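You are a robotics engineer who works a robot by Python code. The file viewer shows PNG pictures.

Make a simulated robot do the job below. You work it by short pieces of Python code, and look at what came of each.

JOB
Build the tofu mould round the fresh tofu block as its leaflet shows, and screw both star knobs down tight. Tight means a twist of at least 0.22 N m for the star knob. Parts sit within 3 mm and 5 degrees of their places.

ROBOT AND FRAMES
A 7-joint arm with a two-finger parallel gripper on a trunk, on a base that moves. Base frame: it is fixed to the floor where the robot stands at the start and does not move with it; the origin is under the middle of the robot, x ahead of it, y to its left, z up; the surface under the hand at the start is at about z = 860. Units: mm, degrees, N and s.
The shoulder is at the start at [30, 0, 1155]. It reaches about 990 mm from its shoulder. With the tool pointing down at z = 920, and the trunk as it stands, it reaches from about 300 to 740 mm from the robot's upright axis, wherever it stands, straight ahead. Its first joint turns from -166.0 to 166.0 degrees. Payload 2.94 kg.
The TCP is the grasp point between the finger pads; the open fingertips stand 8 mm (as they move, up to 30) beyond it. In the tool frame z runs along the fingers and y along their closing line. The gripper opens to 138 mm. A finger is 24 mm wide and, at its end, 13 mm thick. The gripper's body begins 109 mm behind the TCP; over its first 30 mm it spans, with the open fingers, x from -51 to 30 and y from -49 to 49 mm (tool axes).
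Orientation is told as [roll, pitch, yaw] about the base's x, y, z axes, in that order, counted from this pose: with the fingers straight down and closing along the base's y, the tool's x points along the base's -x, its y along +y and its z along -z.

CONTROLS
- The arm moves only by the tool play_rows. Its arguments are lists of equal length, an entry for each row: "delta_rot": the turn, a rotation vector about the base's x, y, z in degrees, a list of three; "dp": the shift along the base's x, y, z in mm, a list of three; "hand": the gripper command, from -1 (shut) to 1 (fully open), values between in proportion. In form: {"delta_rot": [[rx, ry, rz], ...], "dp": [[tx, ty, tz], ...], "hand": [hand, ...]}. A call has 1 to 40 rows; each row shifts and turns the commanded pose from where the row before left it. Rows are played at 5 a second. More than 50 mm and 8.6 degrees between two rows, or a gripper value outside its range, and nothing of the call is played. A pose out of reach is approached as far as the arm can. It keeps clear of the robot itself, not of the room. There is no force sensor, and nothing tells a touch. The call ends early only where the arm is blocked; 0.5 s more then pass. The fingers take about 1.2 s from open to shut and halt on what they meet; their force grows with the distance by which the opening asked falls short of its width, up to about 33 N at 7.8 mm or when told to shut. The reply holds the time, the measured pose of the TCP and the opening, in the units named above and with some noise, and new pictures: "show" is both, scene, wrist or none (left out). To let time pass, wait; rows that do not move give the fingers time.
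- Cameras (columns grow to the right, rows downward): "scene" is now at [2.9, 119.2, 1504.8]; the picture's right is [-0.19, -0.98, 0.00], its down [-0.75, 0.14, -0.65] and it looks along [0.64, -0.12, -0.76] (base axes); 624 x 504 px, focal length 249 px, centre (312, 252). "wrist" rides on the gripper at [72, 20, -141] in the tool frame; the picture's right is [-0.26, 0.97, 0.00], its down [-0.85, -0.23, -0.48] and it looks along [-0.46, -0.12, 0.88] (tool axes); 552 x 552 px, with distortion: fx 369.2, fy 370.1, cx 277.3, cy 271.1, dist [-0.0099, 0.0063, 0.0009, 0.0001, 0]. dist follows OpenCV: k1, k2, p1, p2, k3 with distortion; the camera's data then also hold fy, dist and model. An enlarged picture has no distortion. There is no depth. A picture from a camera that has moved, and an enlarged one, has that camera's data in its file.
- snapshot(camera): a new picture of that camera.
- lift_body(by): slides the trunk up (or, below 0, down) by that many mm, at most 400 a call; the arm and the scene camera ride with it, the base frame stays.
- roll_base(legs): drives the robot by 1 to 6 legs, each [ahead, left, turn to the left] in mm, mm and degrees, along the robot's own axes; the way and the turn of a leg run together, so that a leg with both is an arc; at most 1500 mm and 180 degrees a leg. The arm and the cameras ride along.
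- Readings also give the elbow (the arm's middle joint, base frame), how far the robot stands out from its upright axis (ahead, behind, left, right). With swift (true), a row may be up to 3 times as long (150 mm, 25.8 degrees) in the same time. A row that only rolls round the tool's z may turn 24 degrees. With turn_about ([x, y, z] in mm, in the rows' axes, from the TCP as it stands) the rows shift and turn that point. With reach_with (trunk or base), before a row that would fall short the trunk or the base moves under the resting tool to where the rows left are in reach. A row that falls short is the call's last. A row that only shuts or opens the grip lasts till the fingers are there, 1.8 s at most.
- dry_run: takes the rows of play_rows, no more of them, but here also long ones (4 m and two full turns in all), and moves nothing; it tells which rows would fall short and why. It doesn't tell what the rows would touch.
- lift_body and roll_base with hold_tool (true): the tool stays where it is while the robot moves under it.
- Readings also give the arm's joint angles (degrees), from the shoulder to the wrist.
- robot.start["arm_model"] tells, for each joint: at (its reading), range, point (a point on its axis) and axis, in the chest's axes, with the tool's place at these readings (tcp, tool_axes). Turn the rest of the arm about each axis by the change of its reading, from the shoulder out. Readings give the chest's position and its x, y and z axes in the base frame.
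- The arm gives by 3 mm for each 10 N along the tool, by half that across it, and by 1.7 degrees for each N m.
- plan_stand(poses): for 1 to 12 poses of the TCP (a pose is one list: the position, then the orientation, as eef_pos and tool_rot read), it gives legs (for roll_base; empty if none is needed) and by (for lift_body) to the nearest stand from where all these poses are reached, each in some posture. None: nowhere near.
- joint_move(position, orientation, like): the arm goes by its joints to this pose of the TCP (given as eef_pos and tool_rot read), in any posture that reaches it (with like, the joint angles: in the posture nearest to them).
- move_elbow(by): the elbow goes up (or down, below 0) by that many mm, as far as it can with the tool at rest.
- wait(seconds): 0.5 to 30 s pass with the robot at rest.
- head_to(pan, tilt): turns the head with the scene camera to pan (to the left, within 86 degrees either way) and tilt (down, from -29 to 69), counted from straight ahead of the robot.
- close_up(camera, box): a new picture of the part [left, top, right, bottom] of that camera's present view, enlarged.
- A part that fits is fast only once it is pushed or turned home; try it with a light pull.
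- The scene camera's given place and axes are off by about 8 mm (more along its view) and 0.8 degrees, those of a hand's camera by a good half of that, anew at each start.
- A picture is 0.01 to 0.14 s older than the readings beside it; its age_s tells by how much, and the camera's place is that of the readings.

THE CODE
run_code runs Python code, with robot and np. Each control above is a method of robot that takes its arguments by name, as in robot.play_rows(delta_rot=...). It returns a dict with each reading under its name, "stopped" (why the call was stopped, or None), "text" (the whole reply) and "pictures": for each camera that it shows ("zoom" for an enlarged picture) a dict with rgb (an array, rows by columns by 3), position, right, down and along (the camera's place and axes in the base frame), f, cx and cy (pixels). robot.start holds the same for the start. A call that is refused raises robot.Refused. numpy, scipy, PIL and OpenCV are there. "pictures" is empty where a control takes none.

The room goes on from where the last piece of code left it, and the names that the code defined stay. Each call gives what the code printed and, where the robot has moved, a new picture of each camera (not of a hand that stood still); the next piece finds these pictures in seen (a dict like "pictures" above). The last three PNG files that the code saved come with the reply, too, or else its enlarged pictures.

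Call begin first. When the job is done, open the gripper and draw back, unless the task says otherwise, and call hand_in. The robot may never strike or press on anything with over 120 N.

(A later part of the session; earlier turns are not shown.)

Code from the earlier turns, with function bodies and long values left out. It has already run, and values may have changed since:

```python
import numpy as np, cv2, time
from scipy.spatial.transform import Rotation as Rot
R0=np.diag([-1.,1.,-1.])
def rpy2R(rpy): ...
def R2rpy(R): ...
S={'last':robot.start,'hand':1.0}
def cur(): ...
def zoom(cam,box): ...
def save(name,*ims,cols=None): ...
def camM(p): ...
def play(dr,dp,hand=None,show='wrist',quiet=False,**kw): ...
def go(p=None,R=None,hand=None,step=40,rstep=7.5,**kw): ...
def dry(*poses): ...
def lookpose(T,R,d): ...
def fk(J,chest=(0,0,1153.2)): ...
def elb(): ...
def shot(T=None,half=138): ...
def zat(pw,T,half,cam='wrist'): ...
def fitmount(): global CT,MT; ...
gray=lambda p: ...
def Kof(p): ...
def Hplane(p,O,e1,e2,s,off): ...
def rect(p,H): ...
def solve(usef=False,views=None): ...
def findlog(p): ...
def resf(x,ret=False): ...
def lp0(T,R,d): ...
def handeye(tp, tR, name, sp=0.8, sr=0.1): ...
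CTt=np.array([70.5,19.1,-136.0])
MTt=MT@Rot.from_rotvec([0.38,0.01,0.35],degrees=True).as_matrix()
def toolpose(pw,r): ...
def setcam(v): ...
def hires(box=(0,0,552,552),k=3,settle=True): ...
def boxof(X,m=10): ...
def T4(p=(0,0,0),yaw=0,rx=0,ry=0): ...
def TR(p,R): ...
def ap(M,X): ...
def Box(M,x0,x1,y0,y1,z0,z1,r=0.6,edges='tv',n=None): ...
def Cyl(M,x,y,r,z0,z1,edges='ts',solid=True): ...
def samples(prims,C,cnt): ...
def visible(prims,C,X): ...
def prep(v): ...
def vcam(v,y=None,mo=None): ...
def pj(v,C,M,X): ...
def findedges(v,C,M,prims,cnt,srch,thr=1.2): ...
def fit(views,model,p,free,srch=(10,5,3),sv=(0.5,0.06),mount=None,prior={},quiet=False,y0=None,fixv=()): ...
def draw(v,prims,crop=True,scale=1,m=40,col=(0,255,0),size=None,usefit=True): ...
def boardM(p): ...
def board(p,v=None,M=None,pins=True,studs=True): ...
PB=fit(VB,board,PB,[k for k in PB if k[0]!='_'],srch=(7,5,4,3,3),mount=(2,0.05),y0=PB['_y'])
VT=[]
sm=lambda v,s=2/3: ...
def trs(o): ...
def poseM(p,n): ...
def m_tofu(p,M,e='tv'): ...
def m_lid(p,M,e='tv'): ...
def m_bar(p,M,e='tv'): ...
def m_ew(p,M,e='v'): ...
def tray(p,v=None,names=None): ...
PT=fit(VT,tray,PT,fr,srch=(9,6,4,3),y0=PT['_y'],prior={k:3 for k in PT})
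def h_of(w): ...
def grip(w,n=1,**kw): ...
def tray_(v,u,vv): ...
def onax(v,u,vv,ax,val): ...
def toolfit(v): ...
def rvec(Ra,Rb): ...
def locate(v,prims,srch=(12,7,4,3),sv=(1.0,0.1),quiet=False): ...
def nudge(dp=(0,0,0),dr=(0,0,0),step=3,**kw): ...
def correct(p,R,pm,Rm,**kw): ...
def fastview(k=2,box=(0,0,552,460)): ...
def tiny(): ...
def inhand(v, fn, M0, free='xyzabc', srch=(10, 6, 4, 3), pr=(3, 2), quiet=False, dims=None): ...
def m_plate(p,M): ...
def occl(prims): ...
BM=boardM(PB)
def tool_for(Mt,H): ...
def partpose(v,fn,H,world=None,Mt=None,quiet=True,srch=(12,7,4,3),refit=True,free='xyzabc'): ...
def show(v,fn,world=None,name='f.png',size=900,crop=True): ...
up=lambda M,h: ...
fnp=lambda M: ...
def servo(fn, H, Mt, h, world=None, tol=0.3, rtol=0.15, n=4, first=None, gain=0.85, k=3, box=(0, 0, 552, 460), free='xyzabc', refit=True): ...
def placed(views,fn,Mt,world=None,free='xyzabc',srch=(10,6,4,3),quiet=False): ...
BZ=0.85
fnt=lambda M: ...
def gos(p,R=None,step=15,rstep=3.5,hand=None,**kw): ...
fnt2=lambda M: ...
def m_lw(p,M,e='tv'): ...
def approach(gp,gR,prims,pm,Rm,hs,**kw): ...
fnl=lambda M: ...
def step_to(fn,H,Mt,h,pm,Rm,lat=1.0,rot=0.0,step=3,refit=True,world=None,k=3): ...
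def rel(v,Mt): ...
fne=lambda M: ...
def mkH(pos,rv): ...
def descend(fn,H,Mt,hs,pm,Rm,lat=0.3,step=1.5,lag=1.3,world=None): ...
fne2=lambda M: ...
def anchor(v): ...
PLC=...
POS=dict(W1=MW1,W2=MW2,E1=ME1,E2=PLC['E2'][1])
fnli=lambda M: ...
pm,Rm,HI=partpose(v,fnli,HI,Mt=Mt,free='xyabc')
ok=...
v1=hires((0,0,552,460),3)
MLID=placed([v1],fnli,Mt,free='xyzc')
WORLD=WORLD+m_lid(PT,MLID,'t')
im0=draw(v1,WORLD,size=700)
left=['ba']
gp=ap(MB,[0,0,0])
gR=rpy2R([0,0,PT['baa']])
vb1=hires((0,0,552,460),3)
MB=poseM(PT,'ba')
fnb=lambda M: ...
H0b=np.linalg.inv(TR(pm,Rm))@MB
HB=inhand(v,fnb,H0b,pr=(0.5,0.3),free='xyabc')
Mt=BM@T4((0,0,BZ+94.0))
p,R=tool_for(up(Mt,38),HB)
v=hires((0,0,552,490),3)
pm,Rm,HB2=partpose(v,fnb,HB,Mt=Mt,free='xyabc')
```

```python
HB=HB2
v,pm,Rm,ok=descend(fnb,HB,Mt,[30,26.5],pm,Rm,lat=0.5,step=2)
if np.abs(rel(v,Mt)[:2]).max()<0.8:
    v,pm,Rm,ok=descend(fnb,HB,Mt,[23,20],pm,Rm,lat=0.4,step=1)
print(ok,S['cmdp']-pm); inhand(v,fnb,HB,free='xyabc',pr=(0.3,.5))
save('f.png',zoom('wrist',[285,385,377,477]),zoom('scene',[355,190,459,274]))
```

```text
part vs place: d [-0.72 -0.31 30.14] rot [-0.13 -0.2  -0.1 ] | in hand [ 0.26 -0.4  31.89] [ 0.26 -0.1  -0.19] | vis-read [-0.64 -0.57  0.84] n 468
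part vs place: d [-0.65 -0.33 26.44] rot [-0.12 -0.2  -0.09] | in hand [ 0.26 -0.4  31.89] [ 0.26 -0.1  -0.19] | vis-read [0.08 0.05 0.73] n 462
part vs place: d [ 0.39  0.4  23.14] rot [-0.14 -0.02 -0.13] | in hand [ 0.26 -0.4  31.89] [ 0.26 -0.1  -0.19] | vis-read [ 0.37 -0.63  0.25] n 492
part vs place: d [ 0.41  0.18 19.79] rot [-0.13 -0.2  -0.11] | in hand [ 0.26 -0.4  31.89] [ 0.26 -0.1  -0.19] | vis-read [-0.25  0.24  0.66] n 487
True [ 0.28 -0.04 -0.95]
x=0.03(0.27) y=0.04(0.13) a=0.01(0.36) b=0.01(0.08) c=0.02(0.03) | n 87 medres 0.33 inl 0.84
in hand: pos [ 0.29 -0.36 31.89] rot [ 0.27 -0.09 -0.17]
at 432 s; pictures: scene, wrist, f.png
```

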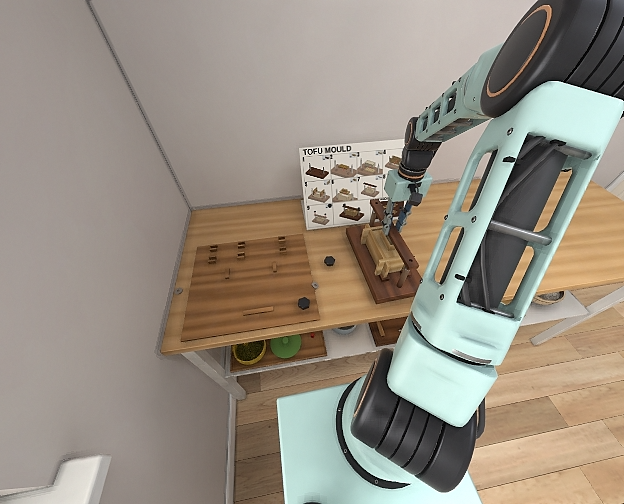

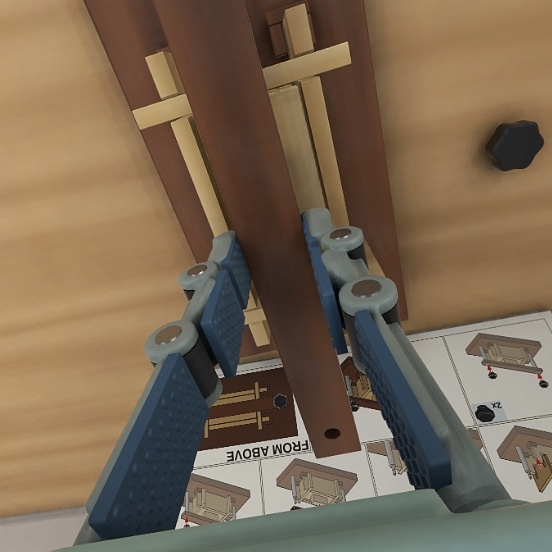

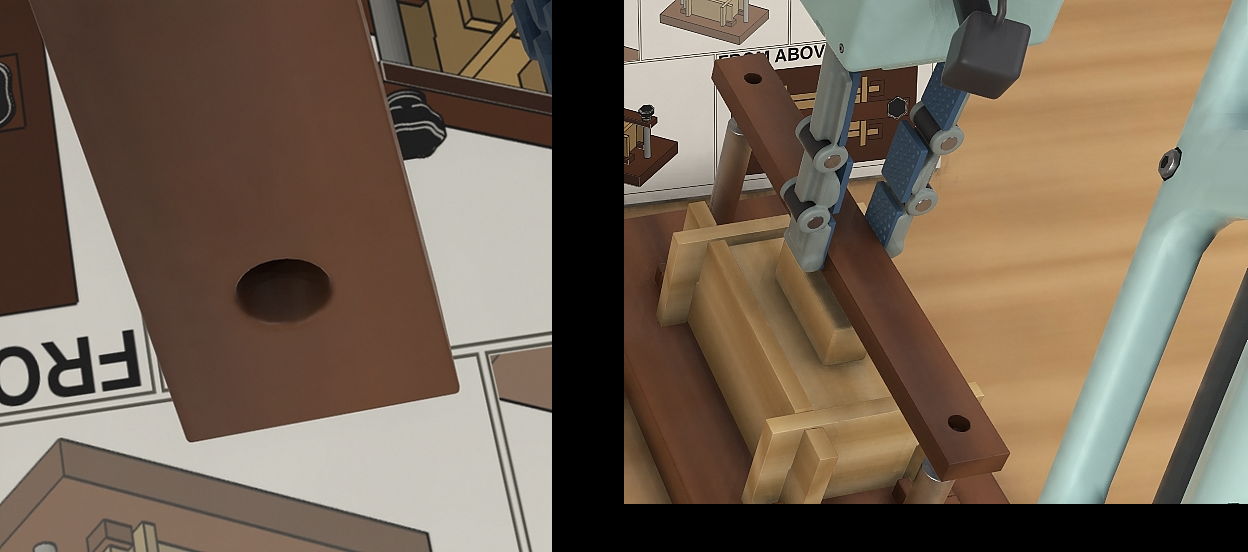

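```python
v,pm,Rm,ok=descend(fnb,HB,Mt,[15,10,5,2,0.4],pm,Rm,lat=0.4,step=1.5)
print(ok,S['cmdp']-pm); inhand(v,fnb,HB,free='xyabc',pr=(0.3,.5))
save('f.png',zoom('wrist',[285,385,377,477]),zoom('scene',[355,190,459,274]))
```

```text
part vs place: d [ 0.42 -0.19 16.2 ] rot [-0.14 -0.01 -0.11] | in hand [ 0.26 -0.4  31.89] [ 0.26 -0.1  -0.19] | vis-read [-0.81  0.19  1.18] n 476
part vs place: d [0.3  0.12 8.88] rot [-0.13 -0.21 -0.1 ] | in hand [ 0.26 -0.4  31.89] [ 0.26 -0.1  -0.19] | vis-read [-0.72  0.08  1.  ] n 482
part vs place: d [ 0.33 -0.29  5.09] rot [-0.12  0.   -0.04] | in hand [ 0.26 -0.4  31.89] [ 0.26 -0.1  -0.19] | vis-read [-0.69 -0.24  0.47] n 482
part vs place: d [ 0.32 -0.22  1.32] rot [-0.13 -0.19 -0.08] | in hand [ 0.26 -0.4  31.89] [ 0.26 -0.1  -0.19] | vis-read [ 0.27 -0.89  0.76] n 485
part vs place: d [ 0.23 -0.23  0.55] rot [-0.13 -0.1  -0.09] | in hand [ 0.26 -0.4  31.89] [ 0.26 -0.1  -0.19] | vis-read [ 0.4  -0.28 -0.22] n 480
True [-0.32  0.51 -0.6 ]
x=0.01(0.28) y=0.02(0.13) a=0.03(0.36) b=0.09(0.08) c=0.01(0.04) | n 86 medres 0.38 inl 0.81
in hand: pos [ 0.32 -0.39 31.89] rot [ 0.28 -0.   -0.18]
at 439 s; pictures: scene, wrist, f.png
```

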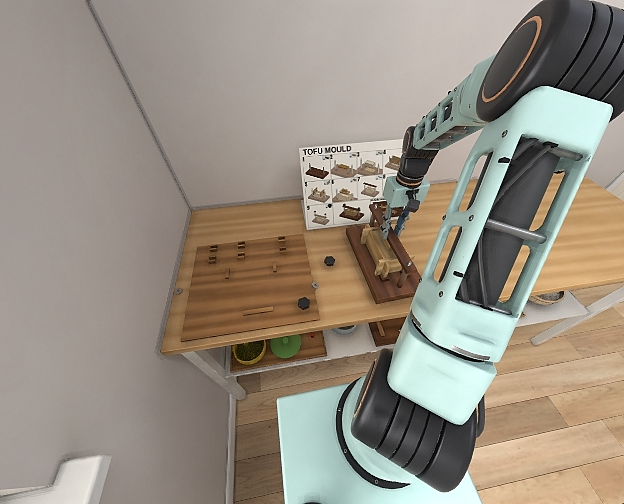

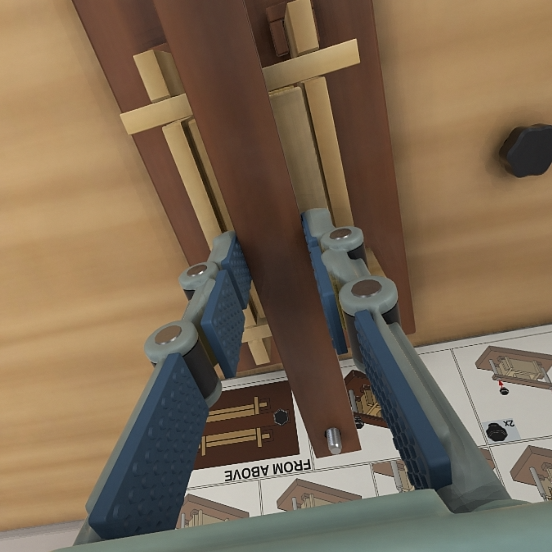

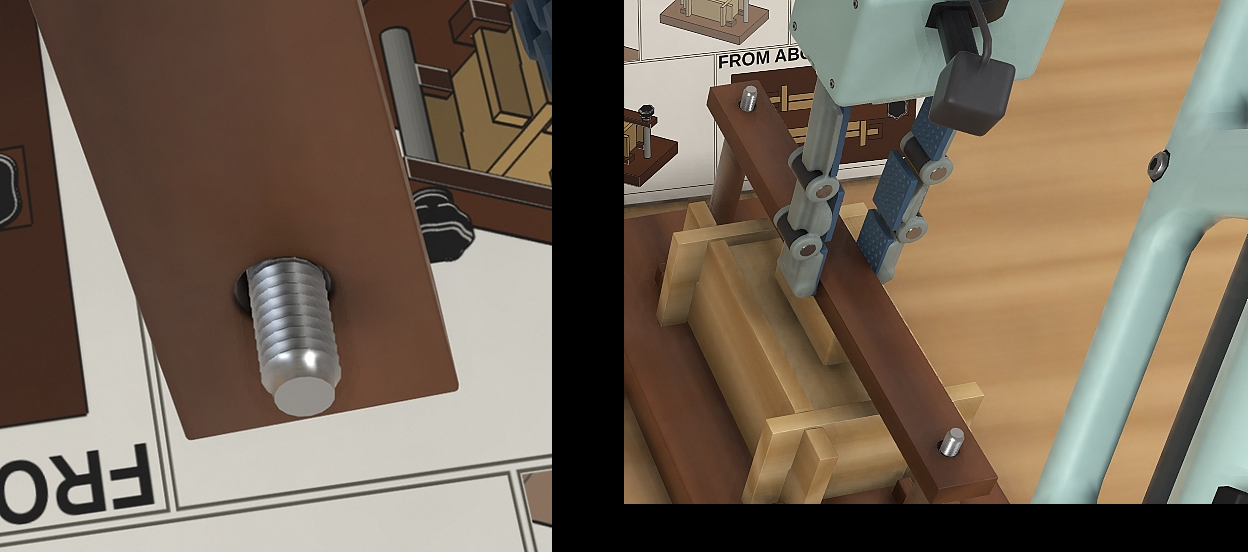

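```python
grip(46,n=2)
nudge([0,0,45],step=8)
go([440,-222,1110],hand=h_of(110),step=20)
v1=hires((0,0,552,490),3); anchor(v1)
go([500,-250,1100],[0,0,60],step=20,hand=1)
v2=hires((0,0,552,490),3); anchor(v2)
go([500,-200,1100],[0,0,-40],step=20,hand=1)
v3=hires((0,0,552,490),3); anchor(v3)
WB=board(PB,pins=False,studs=False)+sum([PLC[j][0](POS[j]) for j in POS],[])+m_lid(PT,MLID,'t')
MBAR=placed([v1,v2,v3],fnb,Mt,world=WB+occl(board(PB,pins=False)))
def studs(p,M=None):
    M=BM if M is None else M
    return sum([[Cyl(M,s*p['post']+p['dx%d'%i],p['dy%d'%i],p['studr'],94.85,p['top']-2.5,edges='s'),Cyl(M,s*p['post']+p['dx%d'%i],p['dy%d'%i],p['tipr'],p['top']-2.5,p['top'],edges='t')] for i,s in enumerate((-1,1))],[])
PS=dict(post=PB['post'],dx0=0.,dy0=0.,dx1=0.,dy1=0.,studr=3.9,top=121.,tipr=2.8)
PS=fit([v1,v2,v3],lambda p,v:WB+m_bar(PT,MBAR,'t')+studs(p),PS,['dx0','dy0','dx1','dy1','studr','top','tipr'],srch=(6,4,3,2),sv=(1,.1),y0=[v1['y'],v2['y'],v3['y']])
WORLD=WB+m_bar(PT,MBAR,'t')+studs(PS)
def around(v,X,half):
    C,M=v['fit'] if 'fit' in v else (v['position'],camM(v)); u=pj(v,C,M,np.atleast_2d(X))[0]; H,W=v['rgb'].shape[:2]
    l=int(np.clip(u[0]-half,0,W-2*half)); t=int(np.clip(u[1]-half,0,H-2*half)); return (l,t,l+2*half,t+2*half)
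save('f.png',*[draw(v,WORLD,crop=around(v,ap(BM,[s*127,0,115]),70),size=400) for v in (v1,v2,v3) for s in(-1,1)],cols=3)
```

```text
t 440.2 pos [499.0, -221.4, 1018.9] rot [0.1, 0.1, 1.4] w 46.5 err [-0.34  0.36  0.55] [-0.06  0.   -0.21] J [39.1, 36.2, 18.7, 96.4, -14.2, 49.8, -16.1]
t 441.9 pos [500.2, -222.7, 1063.5] rot [0.1, 0.0, 1.4] w 46.5 err [ 0.86 -0.94  0.15] [-0.06 -0.1  -0.21] J [40.9, 32.5, 21.2, 94.4, -13.4, 55.6, -16.6]
t 443.2 pos [440.5, -222.9, 1111.3] rot [0.0, -0.3, 1.4] w 109.9 err [ 0.5 -0.9  1.3] [-0.15 -0.4  -0.21] J [46.6, 21.1, 22.3, 103.6, -9.2, 56.9, -22.2]
t 445.7 pos [501.1, -249.3, 1100.5] rot [0.4, 0.0, 60.1] w 138.0 err [1.1 0.7 0.5] [0.2  0.35 0.1 ] J [51.1, 34.1, 33.2, 88.9, -20.0, 63.4, -73.4]
t 449.4 pos [500.5, -198.2, 1098.7] rot [-0.1, 0.1, -40.1] w 138.0 err [ 0.5  1.8 -1.3] [-0.01  0.14 -0.1 ] J [32.6, 27.7, 12.9, 94.3, -7.0, 59.0, 22.6]
x=0.97(0.06) y=-0.29(0.08) z=0.16(0.08) a=0.02(0.37) b=0.03(0.05) c=-0.13(0.02) | n 2947 medres 0.28 inl 0.92
dx0=-0.03(0.05) dy0=0.03(0.05) dx1=0.08(0.13) dy1=-0.00(0.07) studr=3.96(0.05) top=121.85(0.13) tipr=2.95(0.03) | n 3125 medres 0.26 inl 0.96
at 450 s; pictures: scene, wrist, f.png
```

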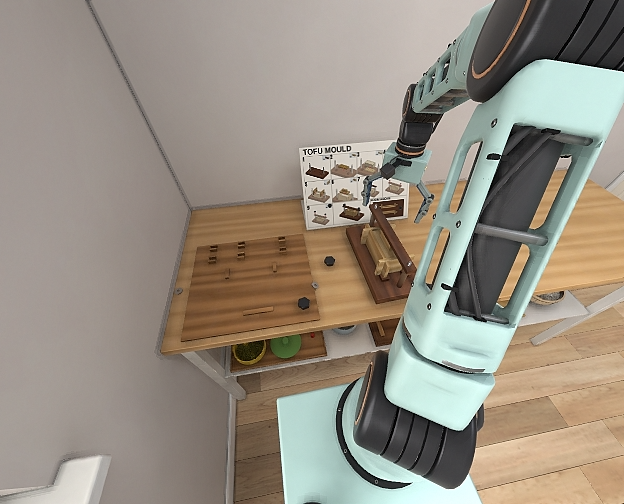

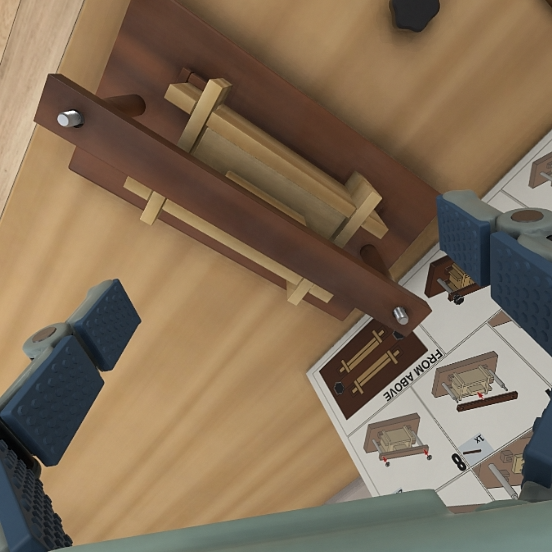

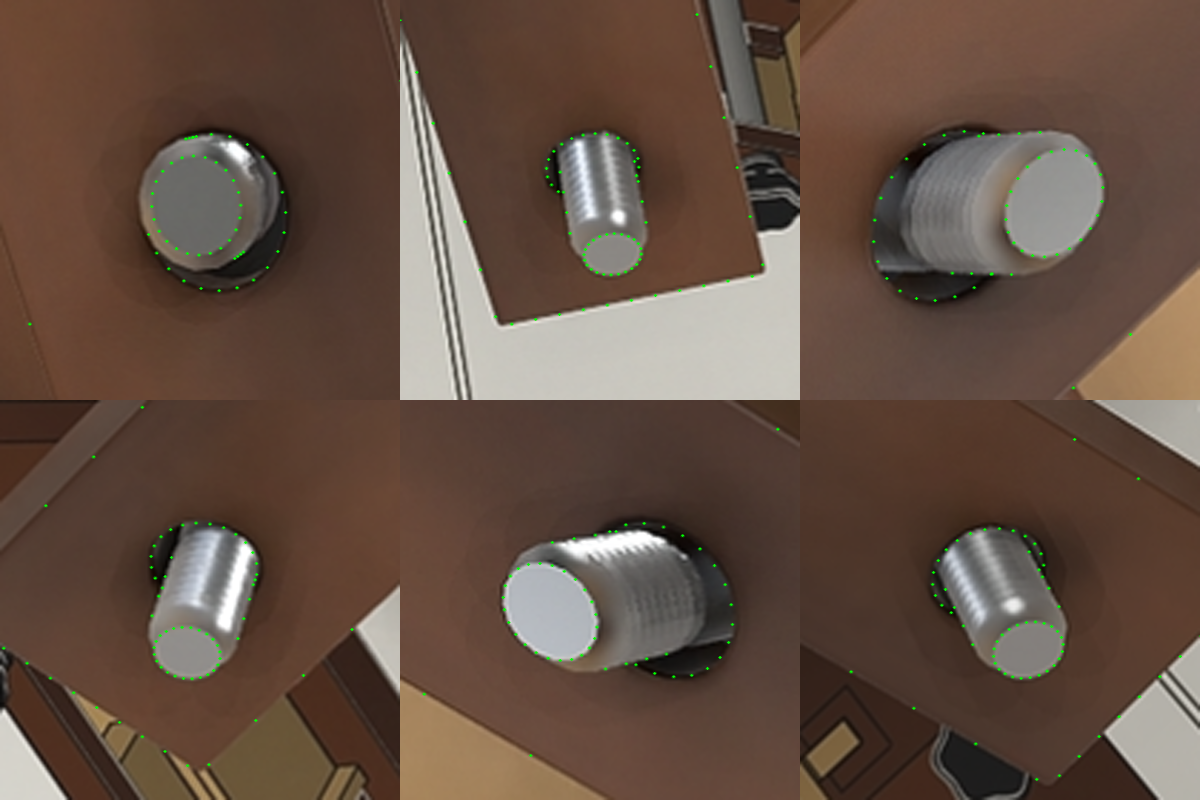

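```python
VW=[]
go([490,-40,1070],[0,0,0],step=30,quiet=True,hand=h_of(110))
for p,rpy in [([455,20,950],[0,0,0]),([450,-10,950],[15,0,90]),([400,60,965],[0,0,90]),([520,-40,965],[0,0,45])]:
    go(p,rpy,step=20); print(elb())
    VW.append(hires((60,0,500,400),4)); anchor(VW[-1])
W1c=np.array([438.6,29.5,866.]);K1c=np.array([521.15,-37.46,875]);K2c=np.array([369.9,77.85,883])
def crop(v,X,half,size=400):
    l,t,r,b=around(v,X,half); return cv2.resize(v['rgb'][t:b,l:r],(size,size),interpolation=cv2.INTER_AREA if 2*half>size else cv2.INTER_CUBIC)
save('f.png',*[crop(v,W1c,130) for v in VW],crop(VW[0],K1c,180),crop(VW[1],K1c,180),crop(VW[2],K2c,180),crop(VW[3],K1c,180),cols=4)
```

```text
t 453.4 pos [453.6, 21.9, 950.2] rot [-0.1, -0.1, 0.1] w 110.2 err [-1.4  1.9  0.2] [-0.1 -0.1  0.1] J [13.3, 33.3, 19.2, 118.1, -20.4, 31.7, 20.4]
307
t 456.9 pos [451.3, -10.0, 949.3] rot [14.9, 0.1, 90.1] w 110.2 err [ 1.3  0.  -0.7] [-0.1 -0.1  0.1] J [32.8, 48.5, 42.4, 104.1, -35.6, 58.7, -62.6]
404
t 459.0 pos [399.4, 60.2, 964.8] rot [0.0, -0.2, 89.9] w 110.2 err [-0.6  0.2 -0.2] [ 0.2 -0.  -0.1] J [28.5, 32.5, 43.5, 127.6, -40.5, 34.4, -44.6]
312
t 461.6 pos [520.6, -39.5, 965.4] rot [-0.1, 0.2, 45.3] w 110.2 err [0.6 0.5 0.4] [-0.21  0.07  0.3 ] J [29.4, 41.8, 32.6, 103.6, -31.3, 43.9, -25.6]
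368
at 462 s; pictures: scene, wrist, f.png
```

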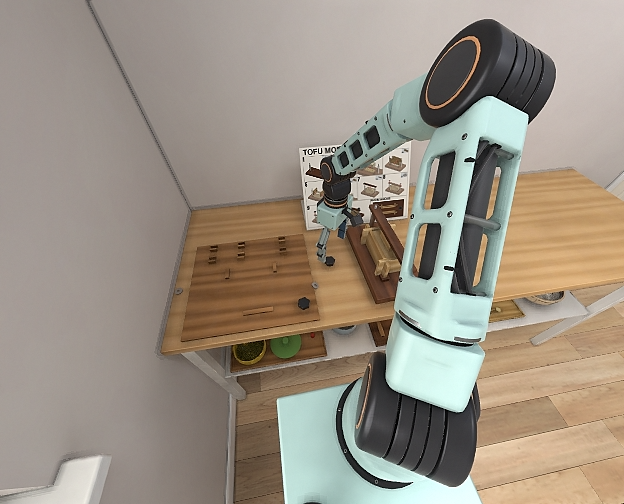

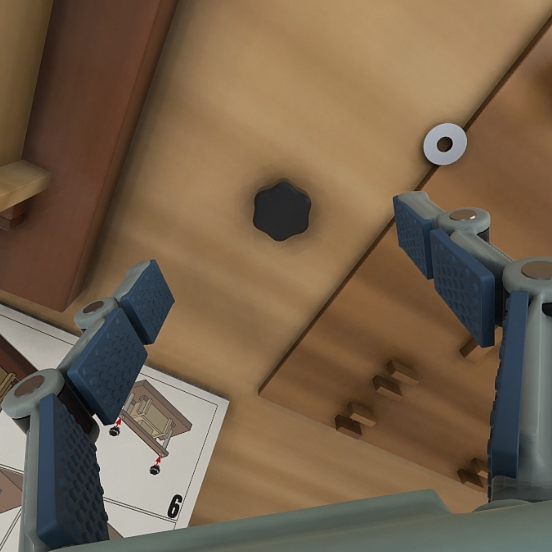

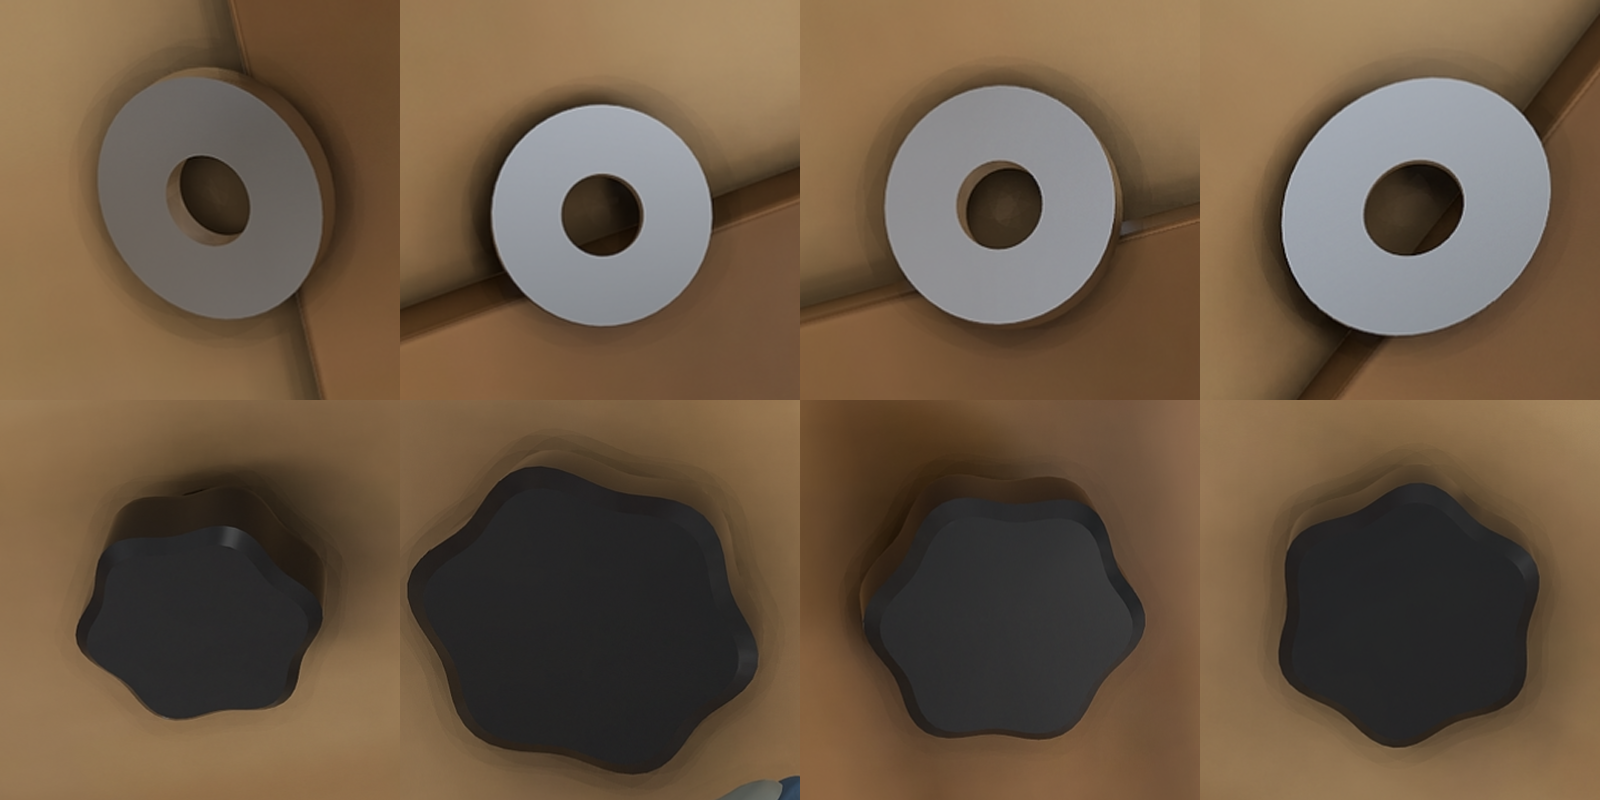

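```python
def m_wash(p,M,e='t'): return [Cyl(M,0,0,p['R'],-p['T'],0,e),Cyl(M,0,0,p['r'],-p['T'],0,'t',False)]
def trayM(p): return T4((p['ex'],p['ey'],p['ez']),p['ea'])
def m_tray(p): return [Box(trayM(p),0,361,0,398,-6,0,r=0.6,edges='t')]
PW=dict(R=12.,r=4.5,T=3.,x=438.6,y=29.5,z=866.1,a=-1.1,rx=18.,ry=0.,ex=319.,ey=38.8,ez=866.,ea=-1.1)
VWW=VW+[VT[0],VT[1],VT[4],VT[9]]
PW=fit(VWW,lambda p,v:m_wash(p,poseM(p,''))+m_tray(p),PW,['R','r','x','y','z','rx','ry','ex','ey','ez','ea'],srch=(14,10,6,4,3),prior=dict(rx=8,ry=5))
print(PW['_y'])
PW=fit(VWW,lambda p,v:m_wash(p,poseM(p,''),'tb')+m_tray(p),PW,['R','r','T','x','y','z','rx','ry','ex','ey','ez','ea'],srch=(4,3,3),prior=dict(rx=8,ry=5),y0=PW['_y'])
save('f.png',*[draw(v,m_wash(PW,poseM(PW,''),'tb')+m_tray(PW),crop=around(v,W1c,120),size=360) for v in VW],cols=4)
```

```text
R=12.01(0.03) r=4.43(0.02) x=438.58(0.21) y=29.66(0.21) z=868.24(0.32) rx=27.88(0.44) ry=0.02(0.55) ex=320.25(0.25) ey=38.21(0.22) ez=867.82(0.30) ea=-1.10(0.03) | n 773 medres 0.21 inl 0.92
[[ 0.29 -0.4   0.16 -0.02 -0.02  0.06]
 [-0.56 -0.09 -0.17 -0.01  0.03  0.01]
 [ 0.09  0.08  0.47  0.02 -0.    0.03]
 [-0.07 -0.14 -0.04 -0.01  0.02 -0.02]
 [-0.29  0.26 -0.04  0.02  0.03  0.02]
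 [-0.24 -0.08 -0.07 -0.01  0.01 -0.03]
 [ 0.37 -0.37 -0.27 -0.03 -0.04 -0.04]
 [ 0.42  0.75 -0.05 -0.   -0.03 -0.02]]
R=12.00(0.03) r=4.43(0.02) T=2.90(0.13) x=438.58(0.21) y=29.65(0.21) z=868.31(0.31) rx=27.77(0.40) ry=0.08(0.51) ex=320.26(0.24) ey=38.21(0.22) ez=867.89(0.29) ea=-1.10(0.03) | n 864 medres 0.23 inl 0.92
at 462 s; pictures: f.png
```

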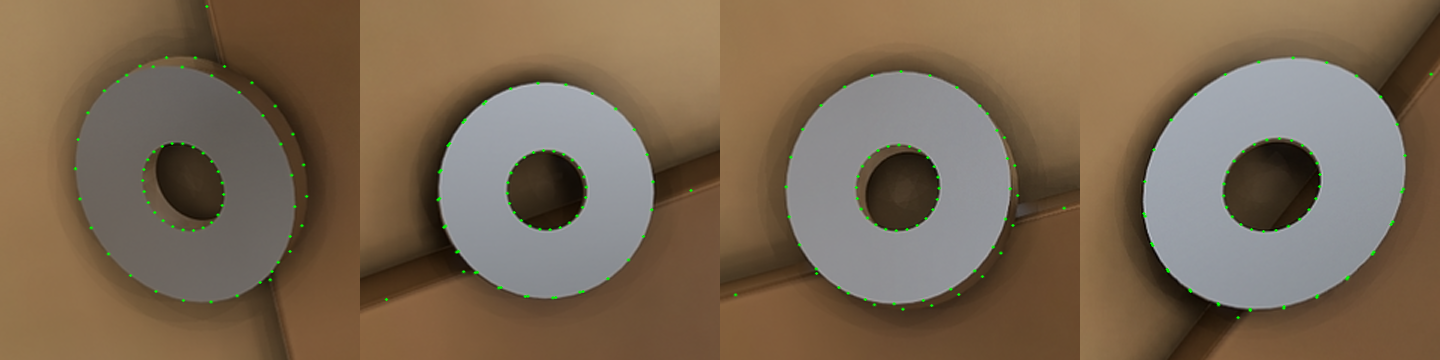

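```python
PW['T']=3.0; MWa=poseM(PW,'')
cen=ap(MWa,[0,0,-1.5]); gR=rpy2R([0,0,88.9]); ey_=gR@[-1,0,0]
gp=cen-ey_*8.3; gp[2]=863.3+29.7; print(cen,gp)
prw=m_wash(PW,MWa)+m_tray(PW)
go(gp+[0,0,70],gR,step=20,hand=h_of(40))
go(gp+[0,0,30],gR,step=10)
v=hires((0,0,552,460),3); pm,Rm=locate(v,prw); print('off',pm-gp)
assert np.abs((pm-gp)[:2]).max()<4
v,pm,Rm=approach(gp,gR,prw,pm,Rm,[14,7])
save('f.png',draw(v,prw,crop=around(v,cen,250),size=550),zoom('scene',[270,240,374,324]))
```

```text
[438.59  30.35 866.98] [438.43  22.05 893.  ]
t 463.6 pos [440.6, 22.3, 962.7] rot [-0.2, 0.4, 88.9] w 39.9 err [ 2.17  0.25 -0.3 ] [-0.4  -0.19  0.  ] J [31.7, 36.2, 41.9, 120.9, -41.0, 37.7, -50.3]
t 465.0 pos [439.3, 22.0, 922.5] rot [0.0, 0.3, 88.6] w 39.9 err [ 0.87 -0.05 -0.5 ] [-0.3   0.01 -0.3 ] J [27.4, 40.8, 36.4, 120.6, -45.8, 33.3, -46.2]
 | n 99 medres 0.16 inl 0.90
vis tool [438.84  22.13 923.27] [-0.14  0.28 88.61]  vis-read [0.36 0.77 0.22] [ 0.04 -0.1  -0.11]  vis-cmd [0.41 0.08 0.27] [-0.29 -0.14 -0.29]
off [ 0.41  0.08 30.27]
off [-0.18 -0.02 12.98] [0.27 0.18 0.25] vis-read [ 0.1   0.94 -0.9 ]
off [0.34 0.8  6.95] [-0.28  0.35 -0.23] vis-read [-0.21 -0.04 -0.3 ]
at 469 s; pictures: scene, wrist, f.png
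```

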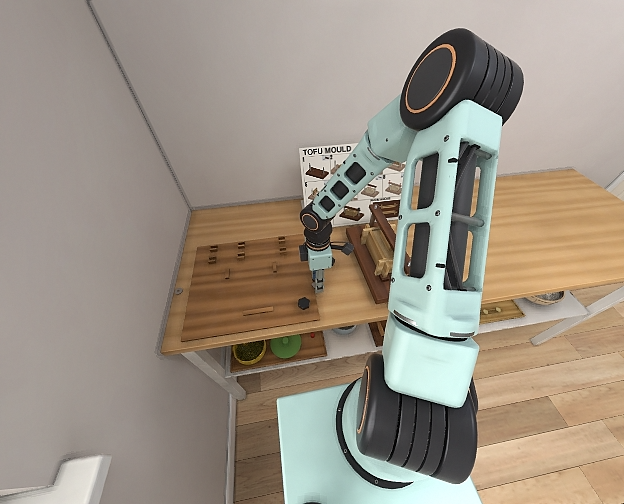

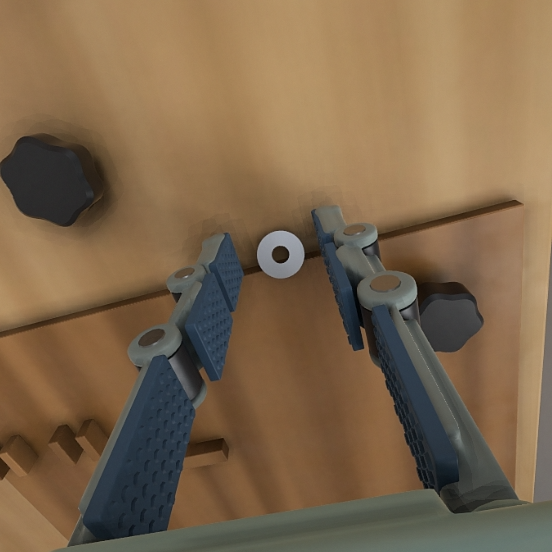

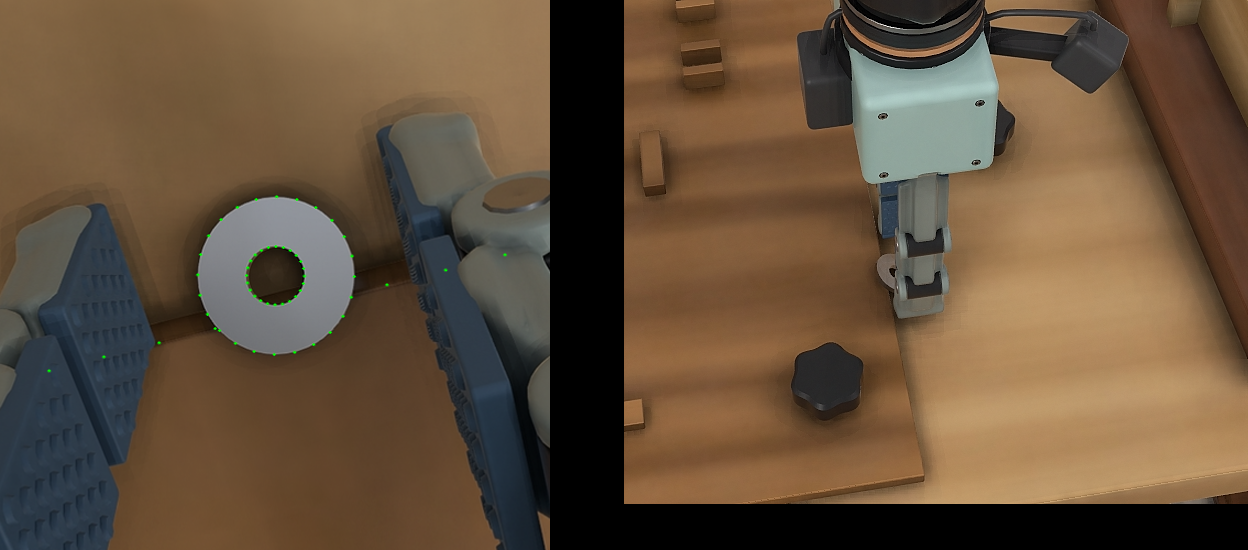

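```python
nudge([-0.2,-0.6,-7],step=1.5)
v=hires((0,0,552,460),3); pm,Rm=locate(v,prw); print('off',pm-gp)
assert abs((pm-gp)[2])<1.2 and abs((pm-gp)[1])<1.3
grip(28,n=2); grip(20,n=3)
fnw=lambda M:m_wash(PW,M)
v=hires((220,190,340,310),6); H0w=np.linalg.inv(TR(pm,Rm))@MWa; print(H0w[:3,3],v['w'])
def inhand_w(v,H0,free='xyzab',pr=(1,3),srch=(16,10,6,4),quiet=False):
    Rw=np.eye(4); Rw[:3,3]=H0[:3,3]
    vv=dict(v); vv.update(position=CTt,right=MTt[:,0],down=MTt[:,1],along=MTt[:,2]); vv.pop('tR'); vv.pop('fit',None)
    prep(vv); vv['mask']=np.zeros_like(vv['mask'])
    mk=lambda p: TR(H0[:3,3]+[p['x'],p['y'],p['z']],H0[:3,:3]@Rot.from_rotvec([p['a'],p['b'],0],degrees=True).as_matrix())
    q=fit([vv],lambda p,v:fnw(mk(p)),dict.fromkeys('xyzab',0.),list(free),srch=srch,fixv=(0,),prior=dict(zip('xyzab',[pr[0]]*3+[pr[1]]*2)),quiet=quiet)
    M=mk(q); v['hv']=vv
    if not quiet: print('washer in hand',M[:3,3],'normal',M[:3,2])
    return M
HW=inhand_w(v,H0w); i0=draw(v['hv'],fnw(HW),crop=False,size=500)
nudge([0,-2,14],step=2)
v=hires((220,190,340,310),6); HW=inhand_w(v,HW); print(v['w'])
save('f.png',i0,draw(v['hv'],fnw(HW),crop=False,size=500))
```

```text
t 469.9 pos [439.4, 22.1, 892.5] rot [0.3, 0.2, 88.7] w 39.9 err [ 1.8   0.71 -1.25] [-0.21  0.35 -0.24] J [24.5, 44.3, 32.6, 119.9, -48.9, 30.2, -43.8]
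 | n 88 medres 0.20 inl 0.97
vis tool [438.32  21.93 893.26] [ 0.33  0.21 88.65]  vis-read [-0.35  0.35  0.1 ] [ 0.02  0.02 -0.02]  vis-cmd [ 0.72  0.54 -0.49] [-0.22  0.38 -0.3 ]
off [-0.11 -0.12  0.26]
t 471.2 pos [439.4, 22.0, 892.7] rot [0.3, 0.2, 88.7] w 28.0 err [ 1.8   0.61 -1.05] [-0.21  0.35 -0.24] J [24.5, 44.3, 32.6, 119.9, -48.9, 30.2, -43.7]
t 472.2 pos [439.4, 22.0, 892.6] rot [0.3, 0.2, 88.7] w 24.1 err [ 1.8   0.61 -1.15] [-0.21  0.35 -0.24] J [24.5, 44.3, 32.6, 119.9, -48.9, 30.2, -43.7]
[-7.81 -0.22 24.92] 24.1
x=-0.09(0.20) y=-0.13(0.05) z=0.05(0.40) a=0.09(1.98) b=-0.79(2.02) | n 46 medres 0.25 inl 0.96
washer in hand [-7.91 -0.35 24.97] normal [ 0.47  0.02 -0.88]
t 474.6 pos [438.6, 20.4, 908.5] rot [0.2, 0.2, 88.7] w 24.1 err [1.   1.01 0.75] [-0.21  0.25 -0.24] J [26.1, 42.7, 34.3, 120.2, -47.2, 31.7, -45.5]
x=-0.02(0.20) y=-0.00(0.05) z=0.03(0.40) a=-0.06(2.03) b=-0.26(2.06) | n 46 medres 0.35 inl 0.96
washer in hand [-7.93 -0.35 25.  ] normal [ 0.47  0.02 -0.88]
24.1
at 475 s; pictures: scene, wrist, f.png
```

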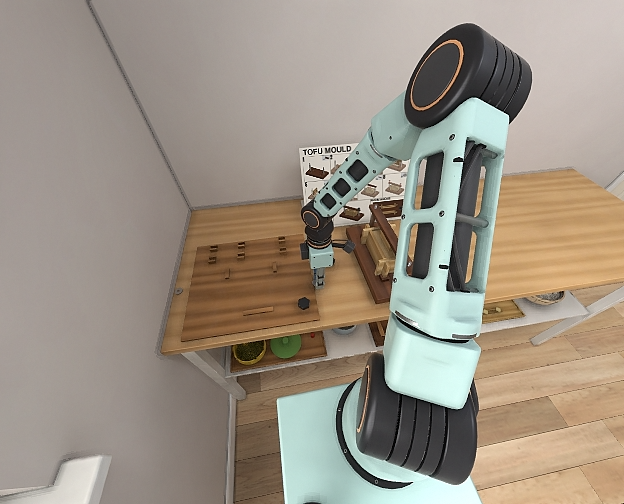

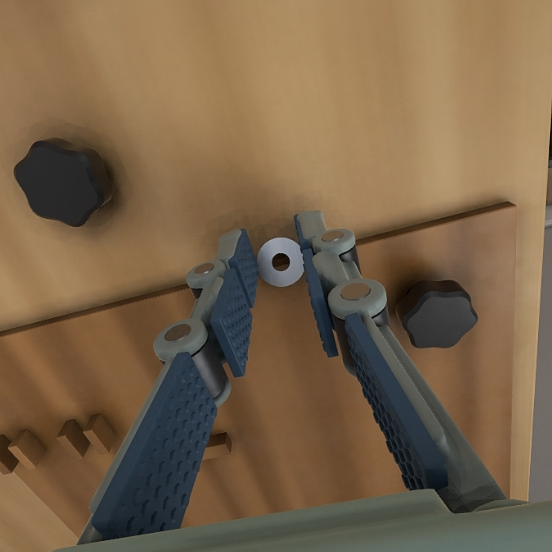

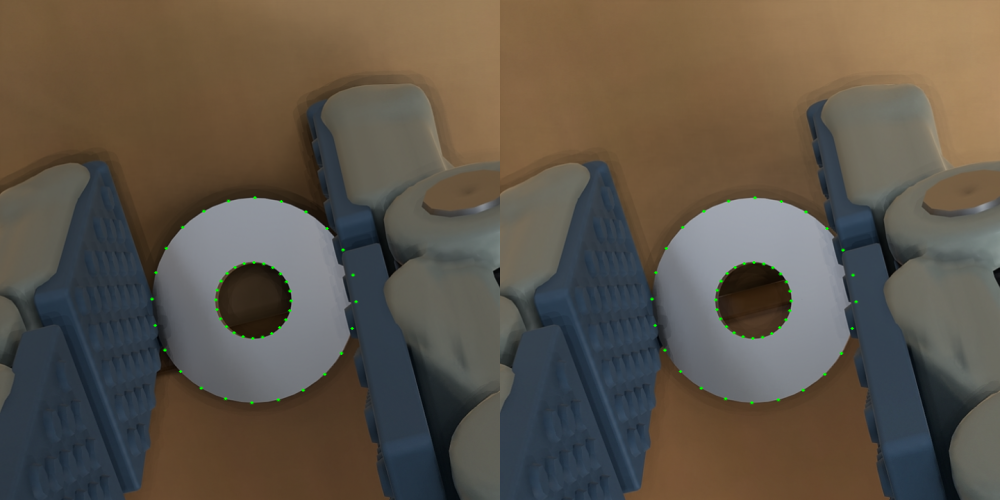

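```python
anchor(v)
ZB=BZ+94+14+0.16
HW=TR([-7.92,-0.35,24.98],Rot.from_rotvec([0,-28,0],degrees=True).as_matrix()@R0); print(HW[:3,2])
Mt=BM@T4((-PB['post'],0,ZB+3))
p,R=tool_for(up(Mt,70),HW); print(p,R2rpy(R))
dry(([460,0,1060],[0,0,60]),([430,-110,1105],[0,15,20]),(p,R),(p-[0,0,70],R))
gos([460,0,1060],[0,0,60],step=30,rstep=6,quiet=True); print(elb())
gos([430,-110,1105],[0,15,20],step=30,rstep=6,quiet=True); print(elb())
gos(p,R,step=25,rstep=6); print(elb())
p,R=tool_for(up(Mt,26),HW); gos(p,R,step=10)
v=hires((0,0,552,460),3); pm,Rm,_=partpose(v,fnw,HW,Mt=Mt,refit=False); inhand_w(v,HW,srch=(6,4,3)); show(v,fnw,size=900)
```

```text
[ 0.47  0.   -0.88]
[ 376.98 -225.87 1099.44] [ 0.  28.   1.8]
every row is in reach
282
282
t 482.2 pos [378.1, -224.1, 1100.0] rot [0.1, 27.5, 2.3] w 24.1 err [1.12 1.77 0.56] [ 0.11 -0.5   0.46] J [42.6, 32.9, 24.3, 93.6, -22.6, 83.7, -13.0]
339
t 483.9 pos [378.7, -226.7, 1055.7] rot [0.1, 27.5, 2.3] w 24.1 err [ 1.72 -0.83  0.26] [ 0.11 -0.5   0.46] J [41.6, 36.7, 22.9, 95.3, -24.0, 78.4, -11.3]
part vs place: d [ 1.51 -0.28 26.04] rot [-0.02 -0.47  0.48] | in hand [-7.92 -0.35 24.98] [  0. -28.   0.] | vis-read [-0.22 -0.22  0.27] n 279
x=-0.04(0.30) y=-0.02(0.10) z=0.17(0.60) a=-0.58(2.57) b=0.20(2.58) | n 46 medres 0.16 inl 0.87
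washer in hand [-7.96 -0.37 25.15] normal [ 0.47  0.01 -0.88]
at 484 s; pictures: scene, wrist, f.png
```

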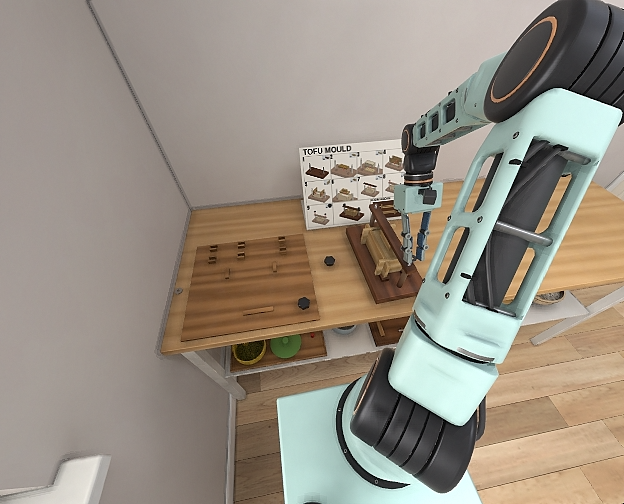

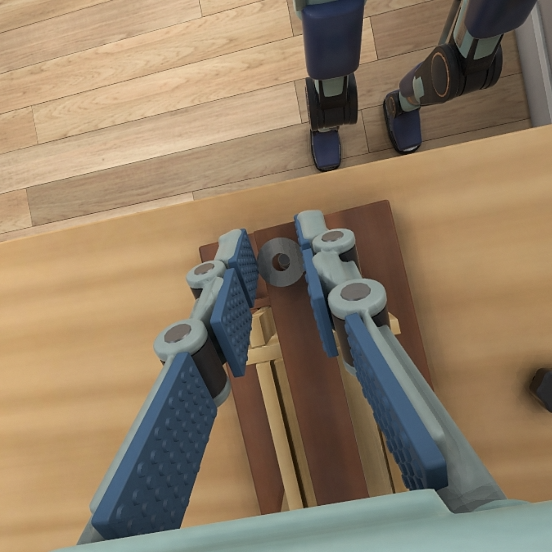

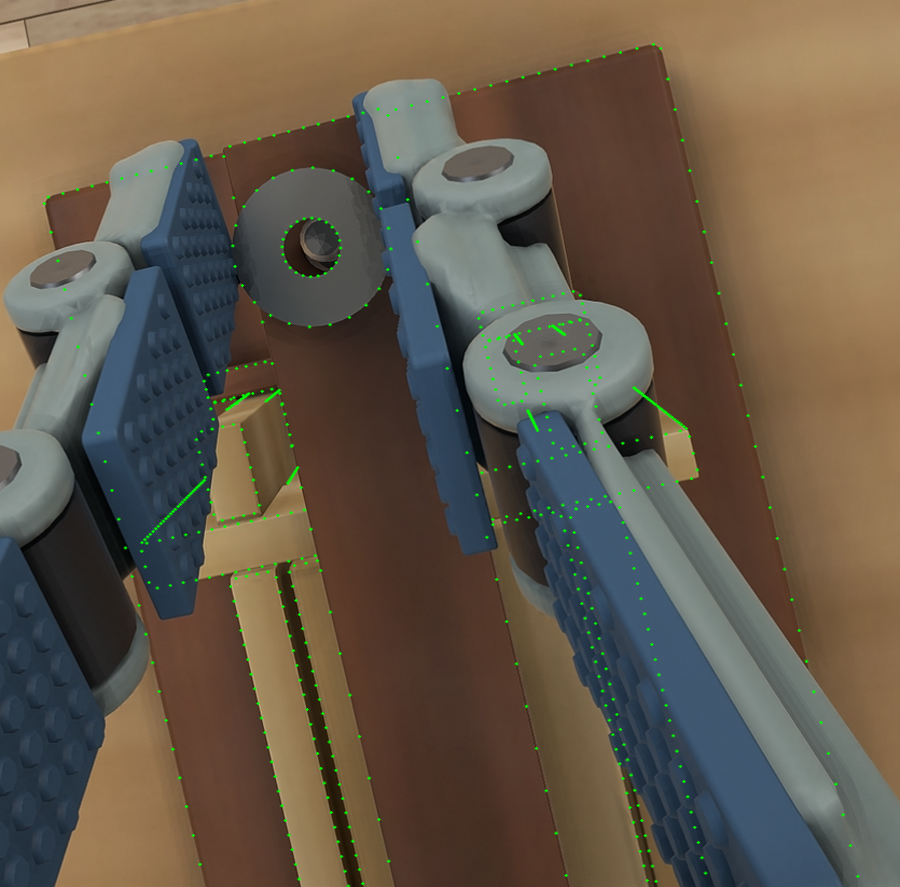

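```python
v,pm,Rm,ok=descend(fnw,HW,Mt,[19,16,14.2],pm,Rm,lat=0.7,step=1.5)
save('f.png',zoom('wrist',[235,215,327,307]))
```

```text
part vs place: d [ 0.74 -0.14 18.99] rot [-0.02 -0.47  0.49] | in hand [-7.92 -0.35 24.98] [  0. -28.   0.] | vis-read [ 0.26 -0.49 -0.18] n 263
part vs place: d [-0.38 -0.9  16.41] rot [-0.03 -0.4   0.48] | in hand [-7.92 -0.35 24.98] [  0. -28.   0.] | vis-read [-0.23 -0.46 -0.21] n 261
part vs place: d [-0.23  0.21 13.61] rot [-0.02 -0.43  0.49] | in hand [-7.92 -0.35 24.98] [  0. -28.   0.] | vis-read [-0.45 -0.82 -0.36] n 256
at 489 s; pictures: scene, wrist, f.png
```

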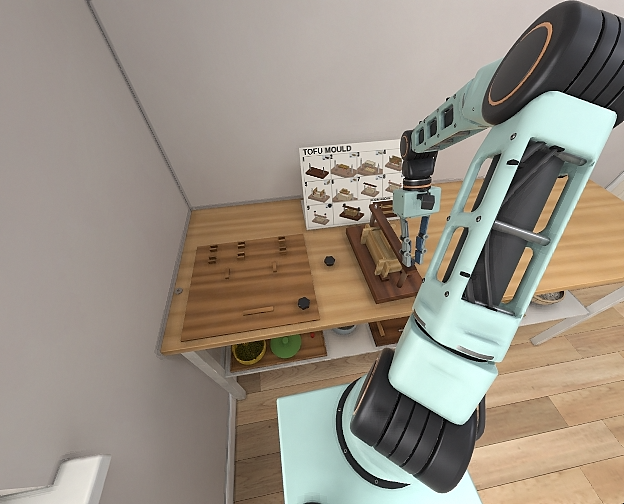

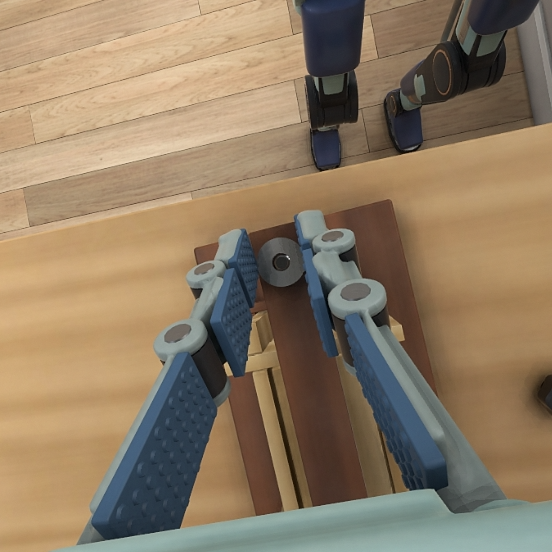

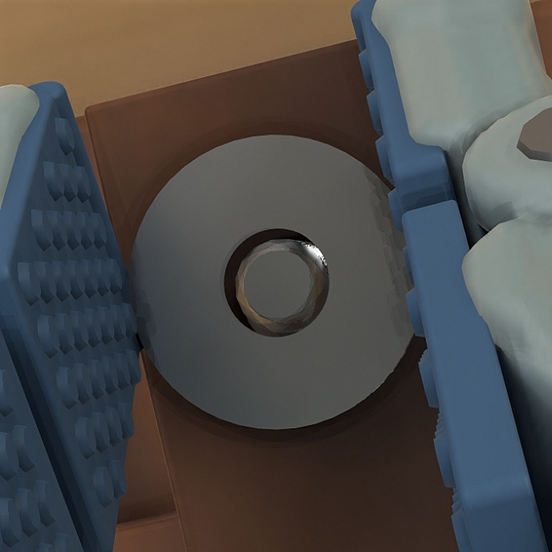

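```python
v,pm,Rm,ok=descend(fnw,HW,Mt,[10.5,7.5,5],pm,Rm,lat=0.3,step=1)
print(ok); inhand_w(v,HW,srch=(6,4,3))
save('f.png',zoom('wrist',[235,215,327,307]),zoom('scene',[365,225,469,309]))
```

```text
part vs place: d [-0.06  0.29 10.52] rot [-0.01 -0.46  0.5 ] | in hand [-7.92 -0.35 24.98] [  0. -28.   0.] | vis-read [-0.79 -0.35  0.01] n 244
part vs place: d [-0.1   0.32  6.69] rot [-0.01 -0.49  0.5 ] | in hand [-7.92 -0.35 24.98] [  0. -28.   0.] | vis-read [ 0.01 -0.27  0.03] n 264
part vs place: d [-0.    0.89  6.68] rot [-0.06 -0.47  0.51] | in hand [-7.92 -0.35 24.98] [  0. -28.   0.] | vis-read [-0.34 -0.01  0.56] n 257
hangs at 6.683563031088283 for 5
False
x=-0.01(0.30) y=-0.05(0.12) z=0.07(0.61) a=-0.21(2.70) b=0.34(2.62) | n 44 medres 0.40 inl 0.70
washer in hand [-7.93 -0.4  25.05] normal [ 0.46  0.   -0.89]
at 493 s; pictures: scene, wrist, f.png
```

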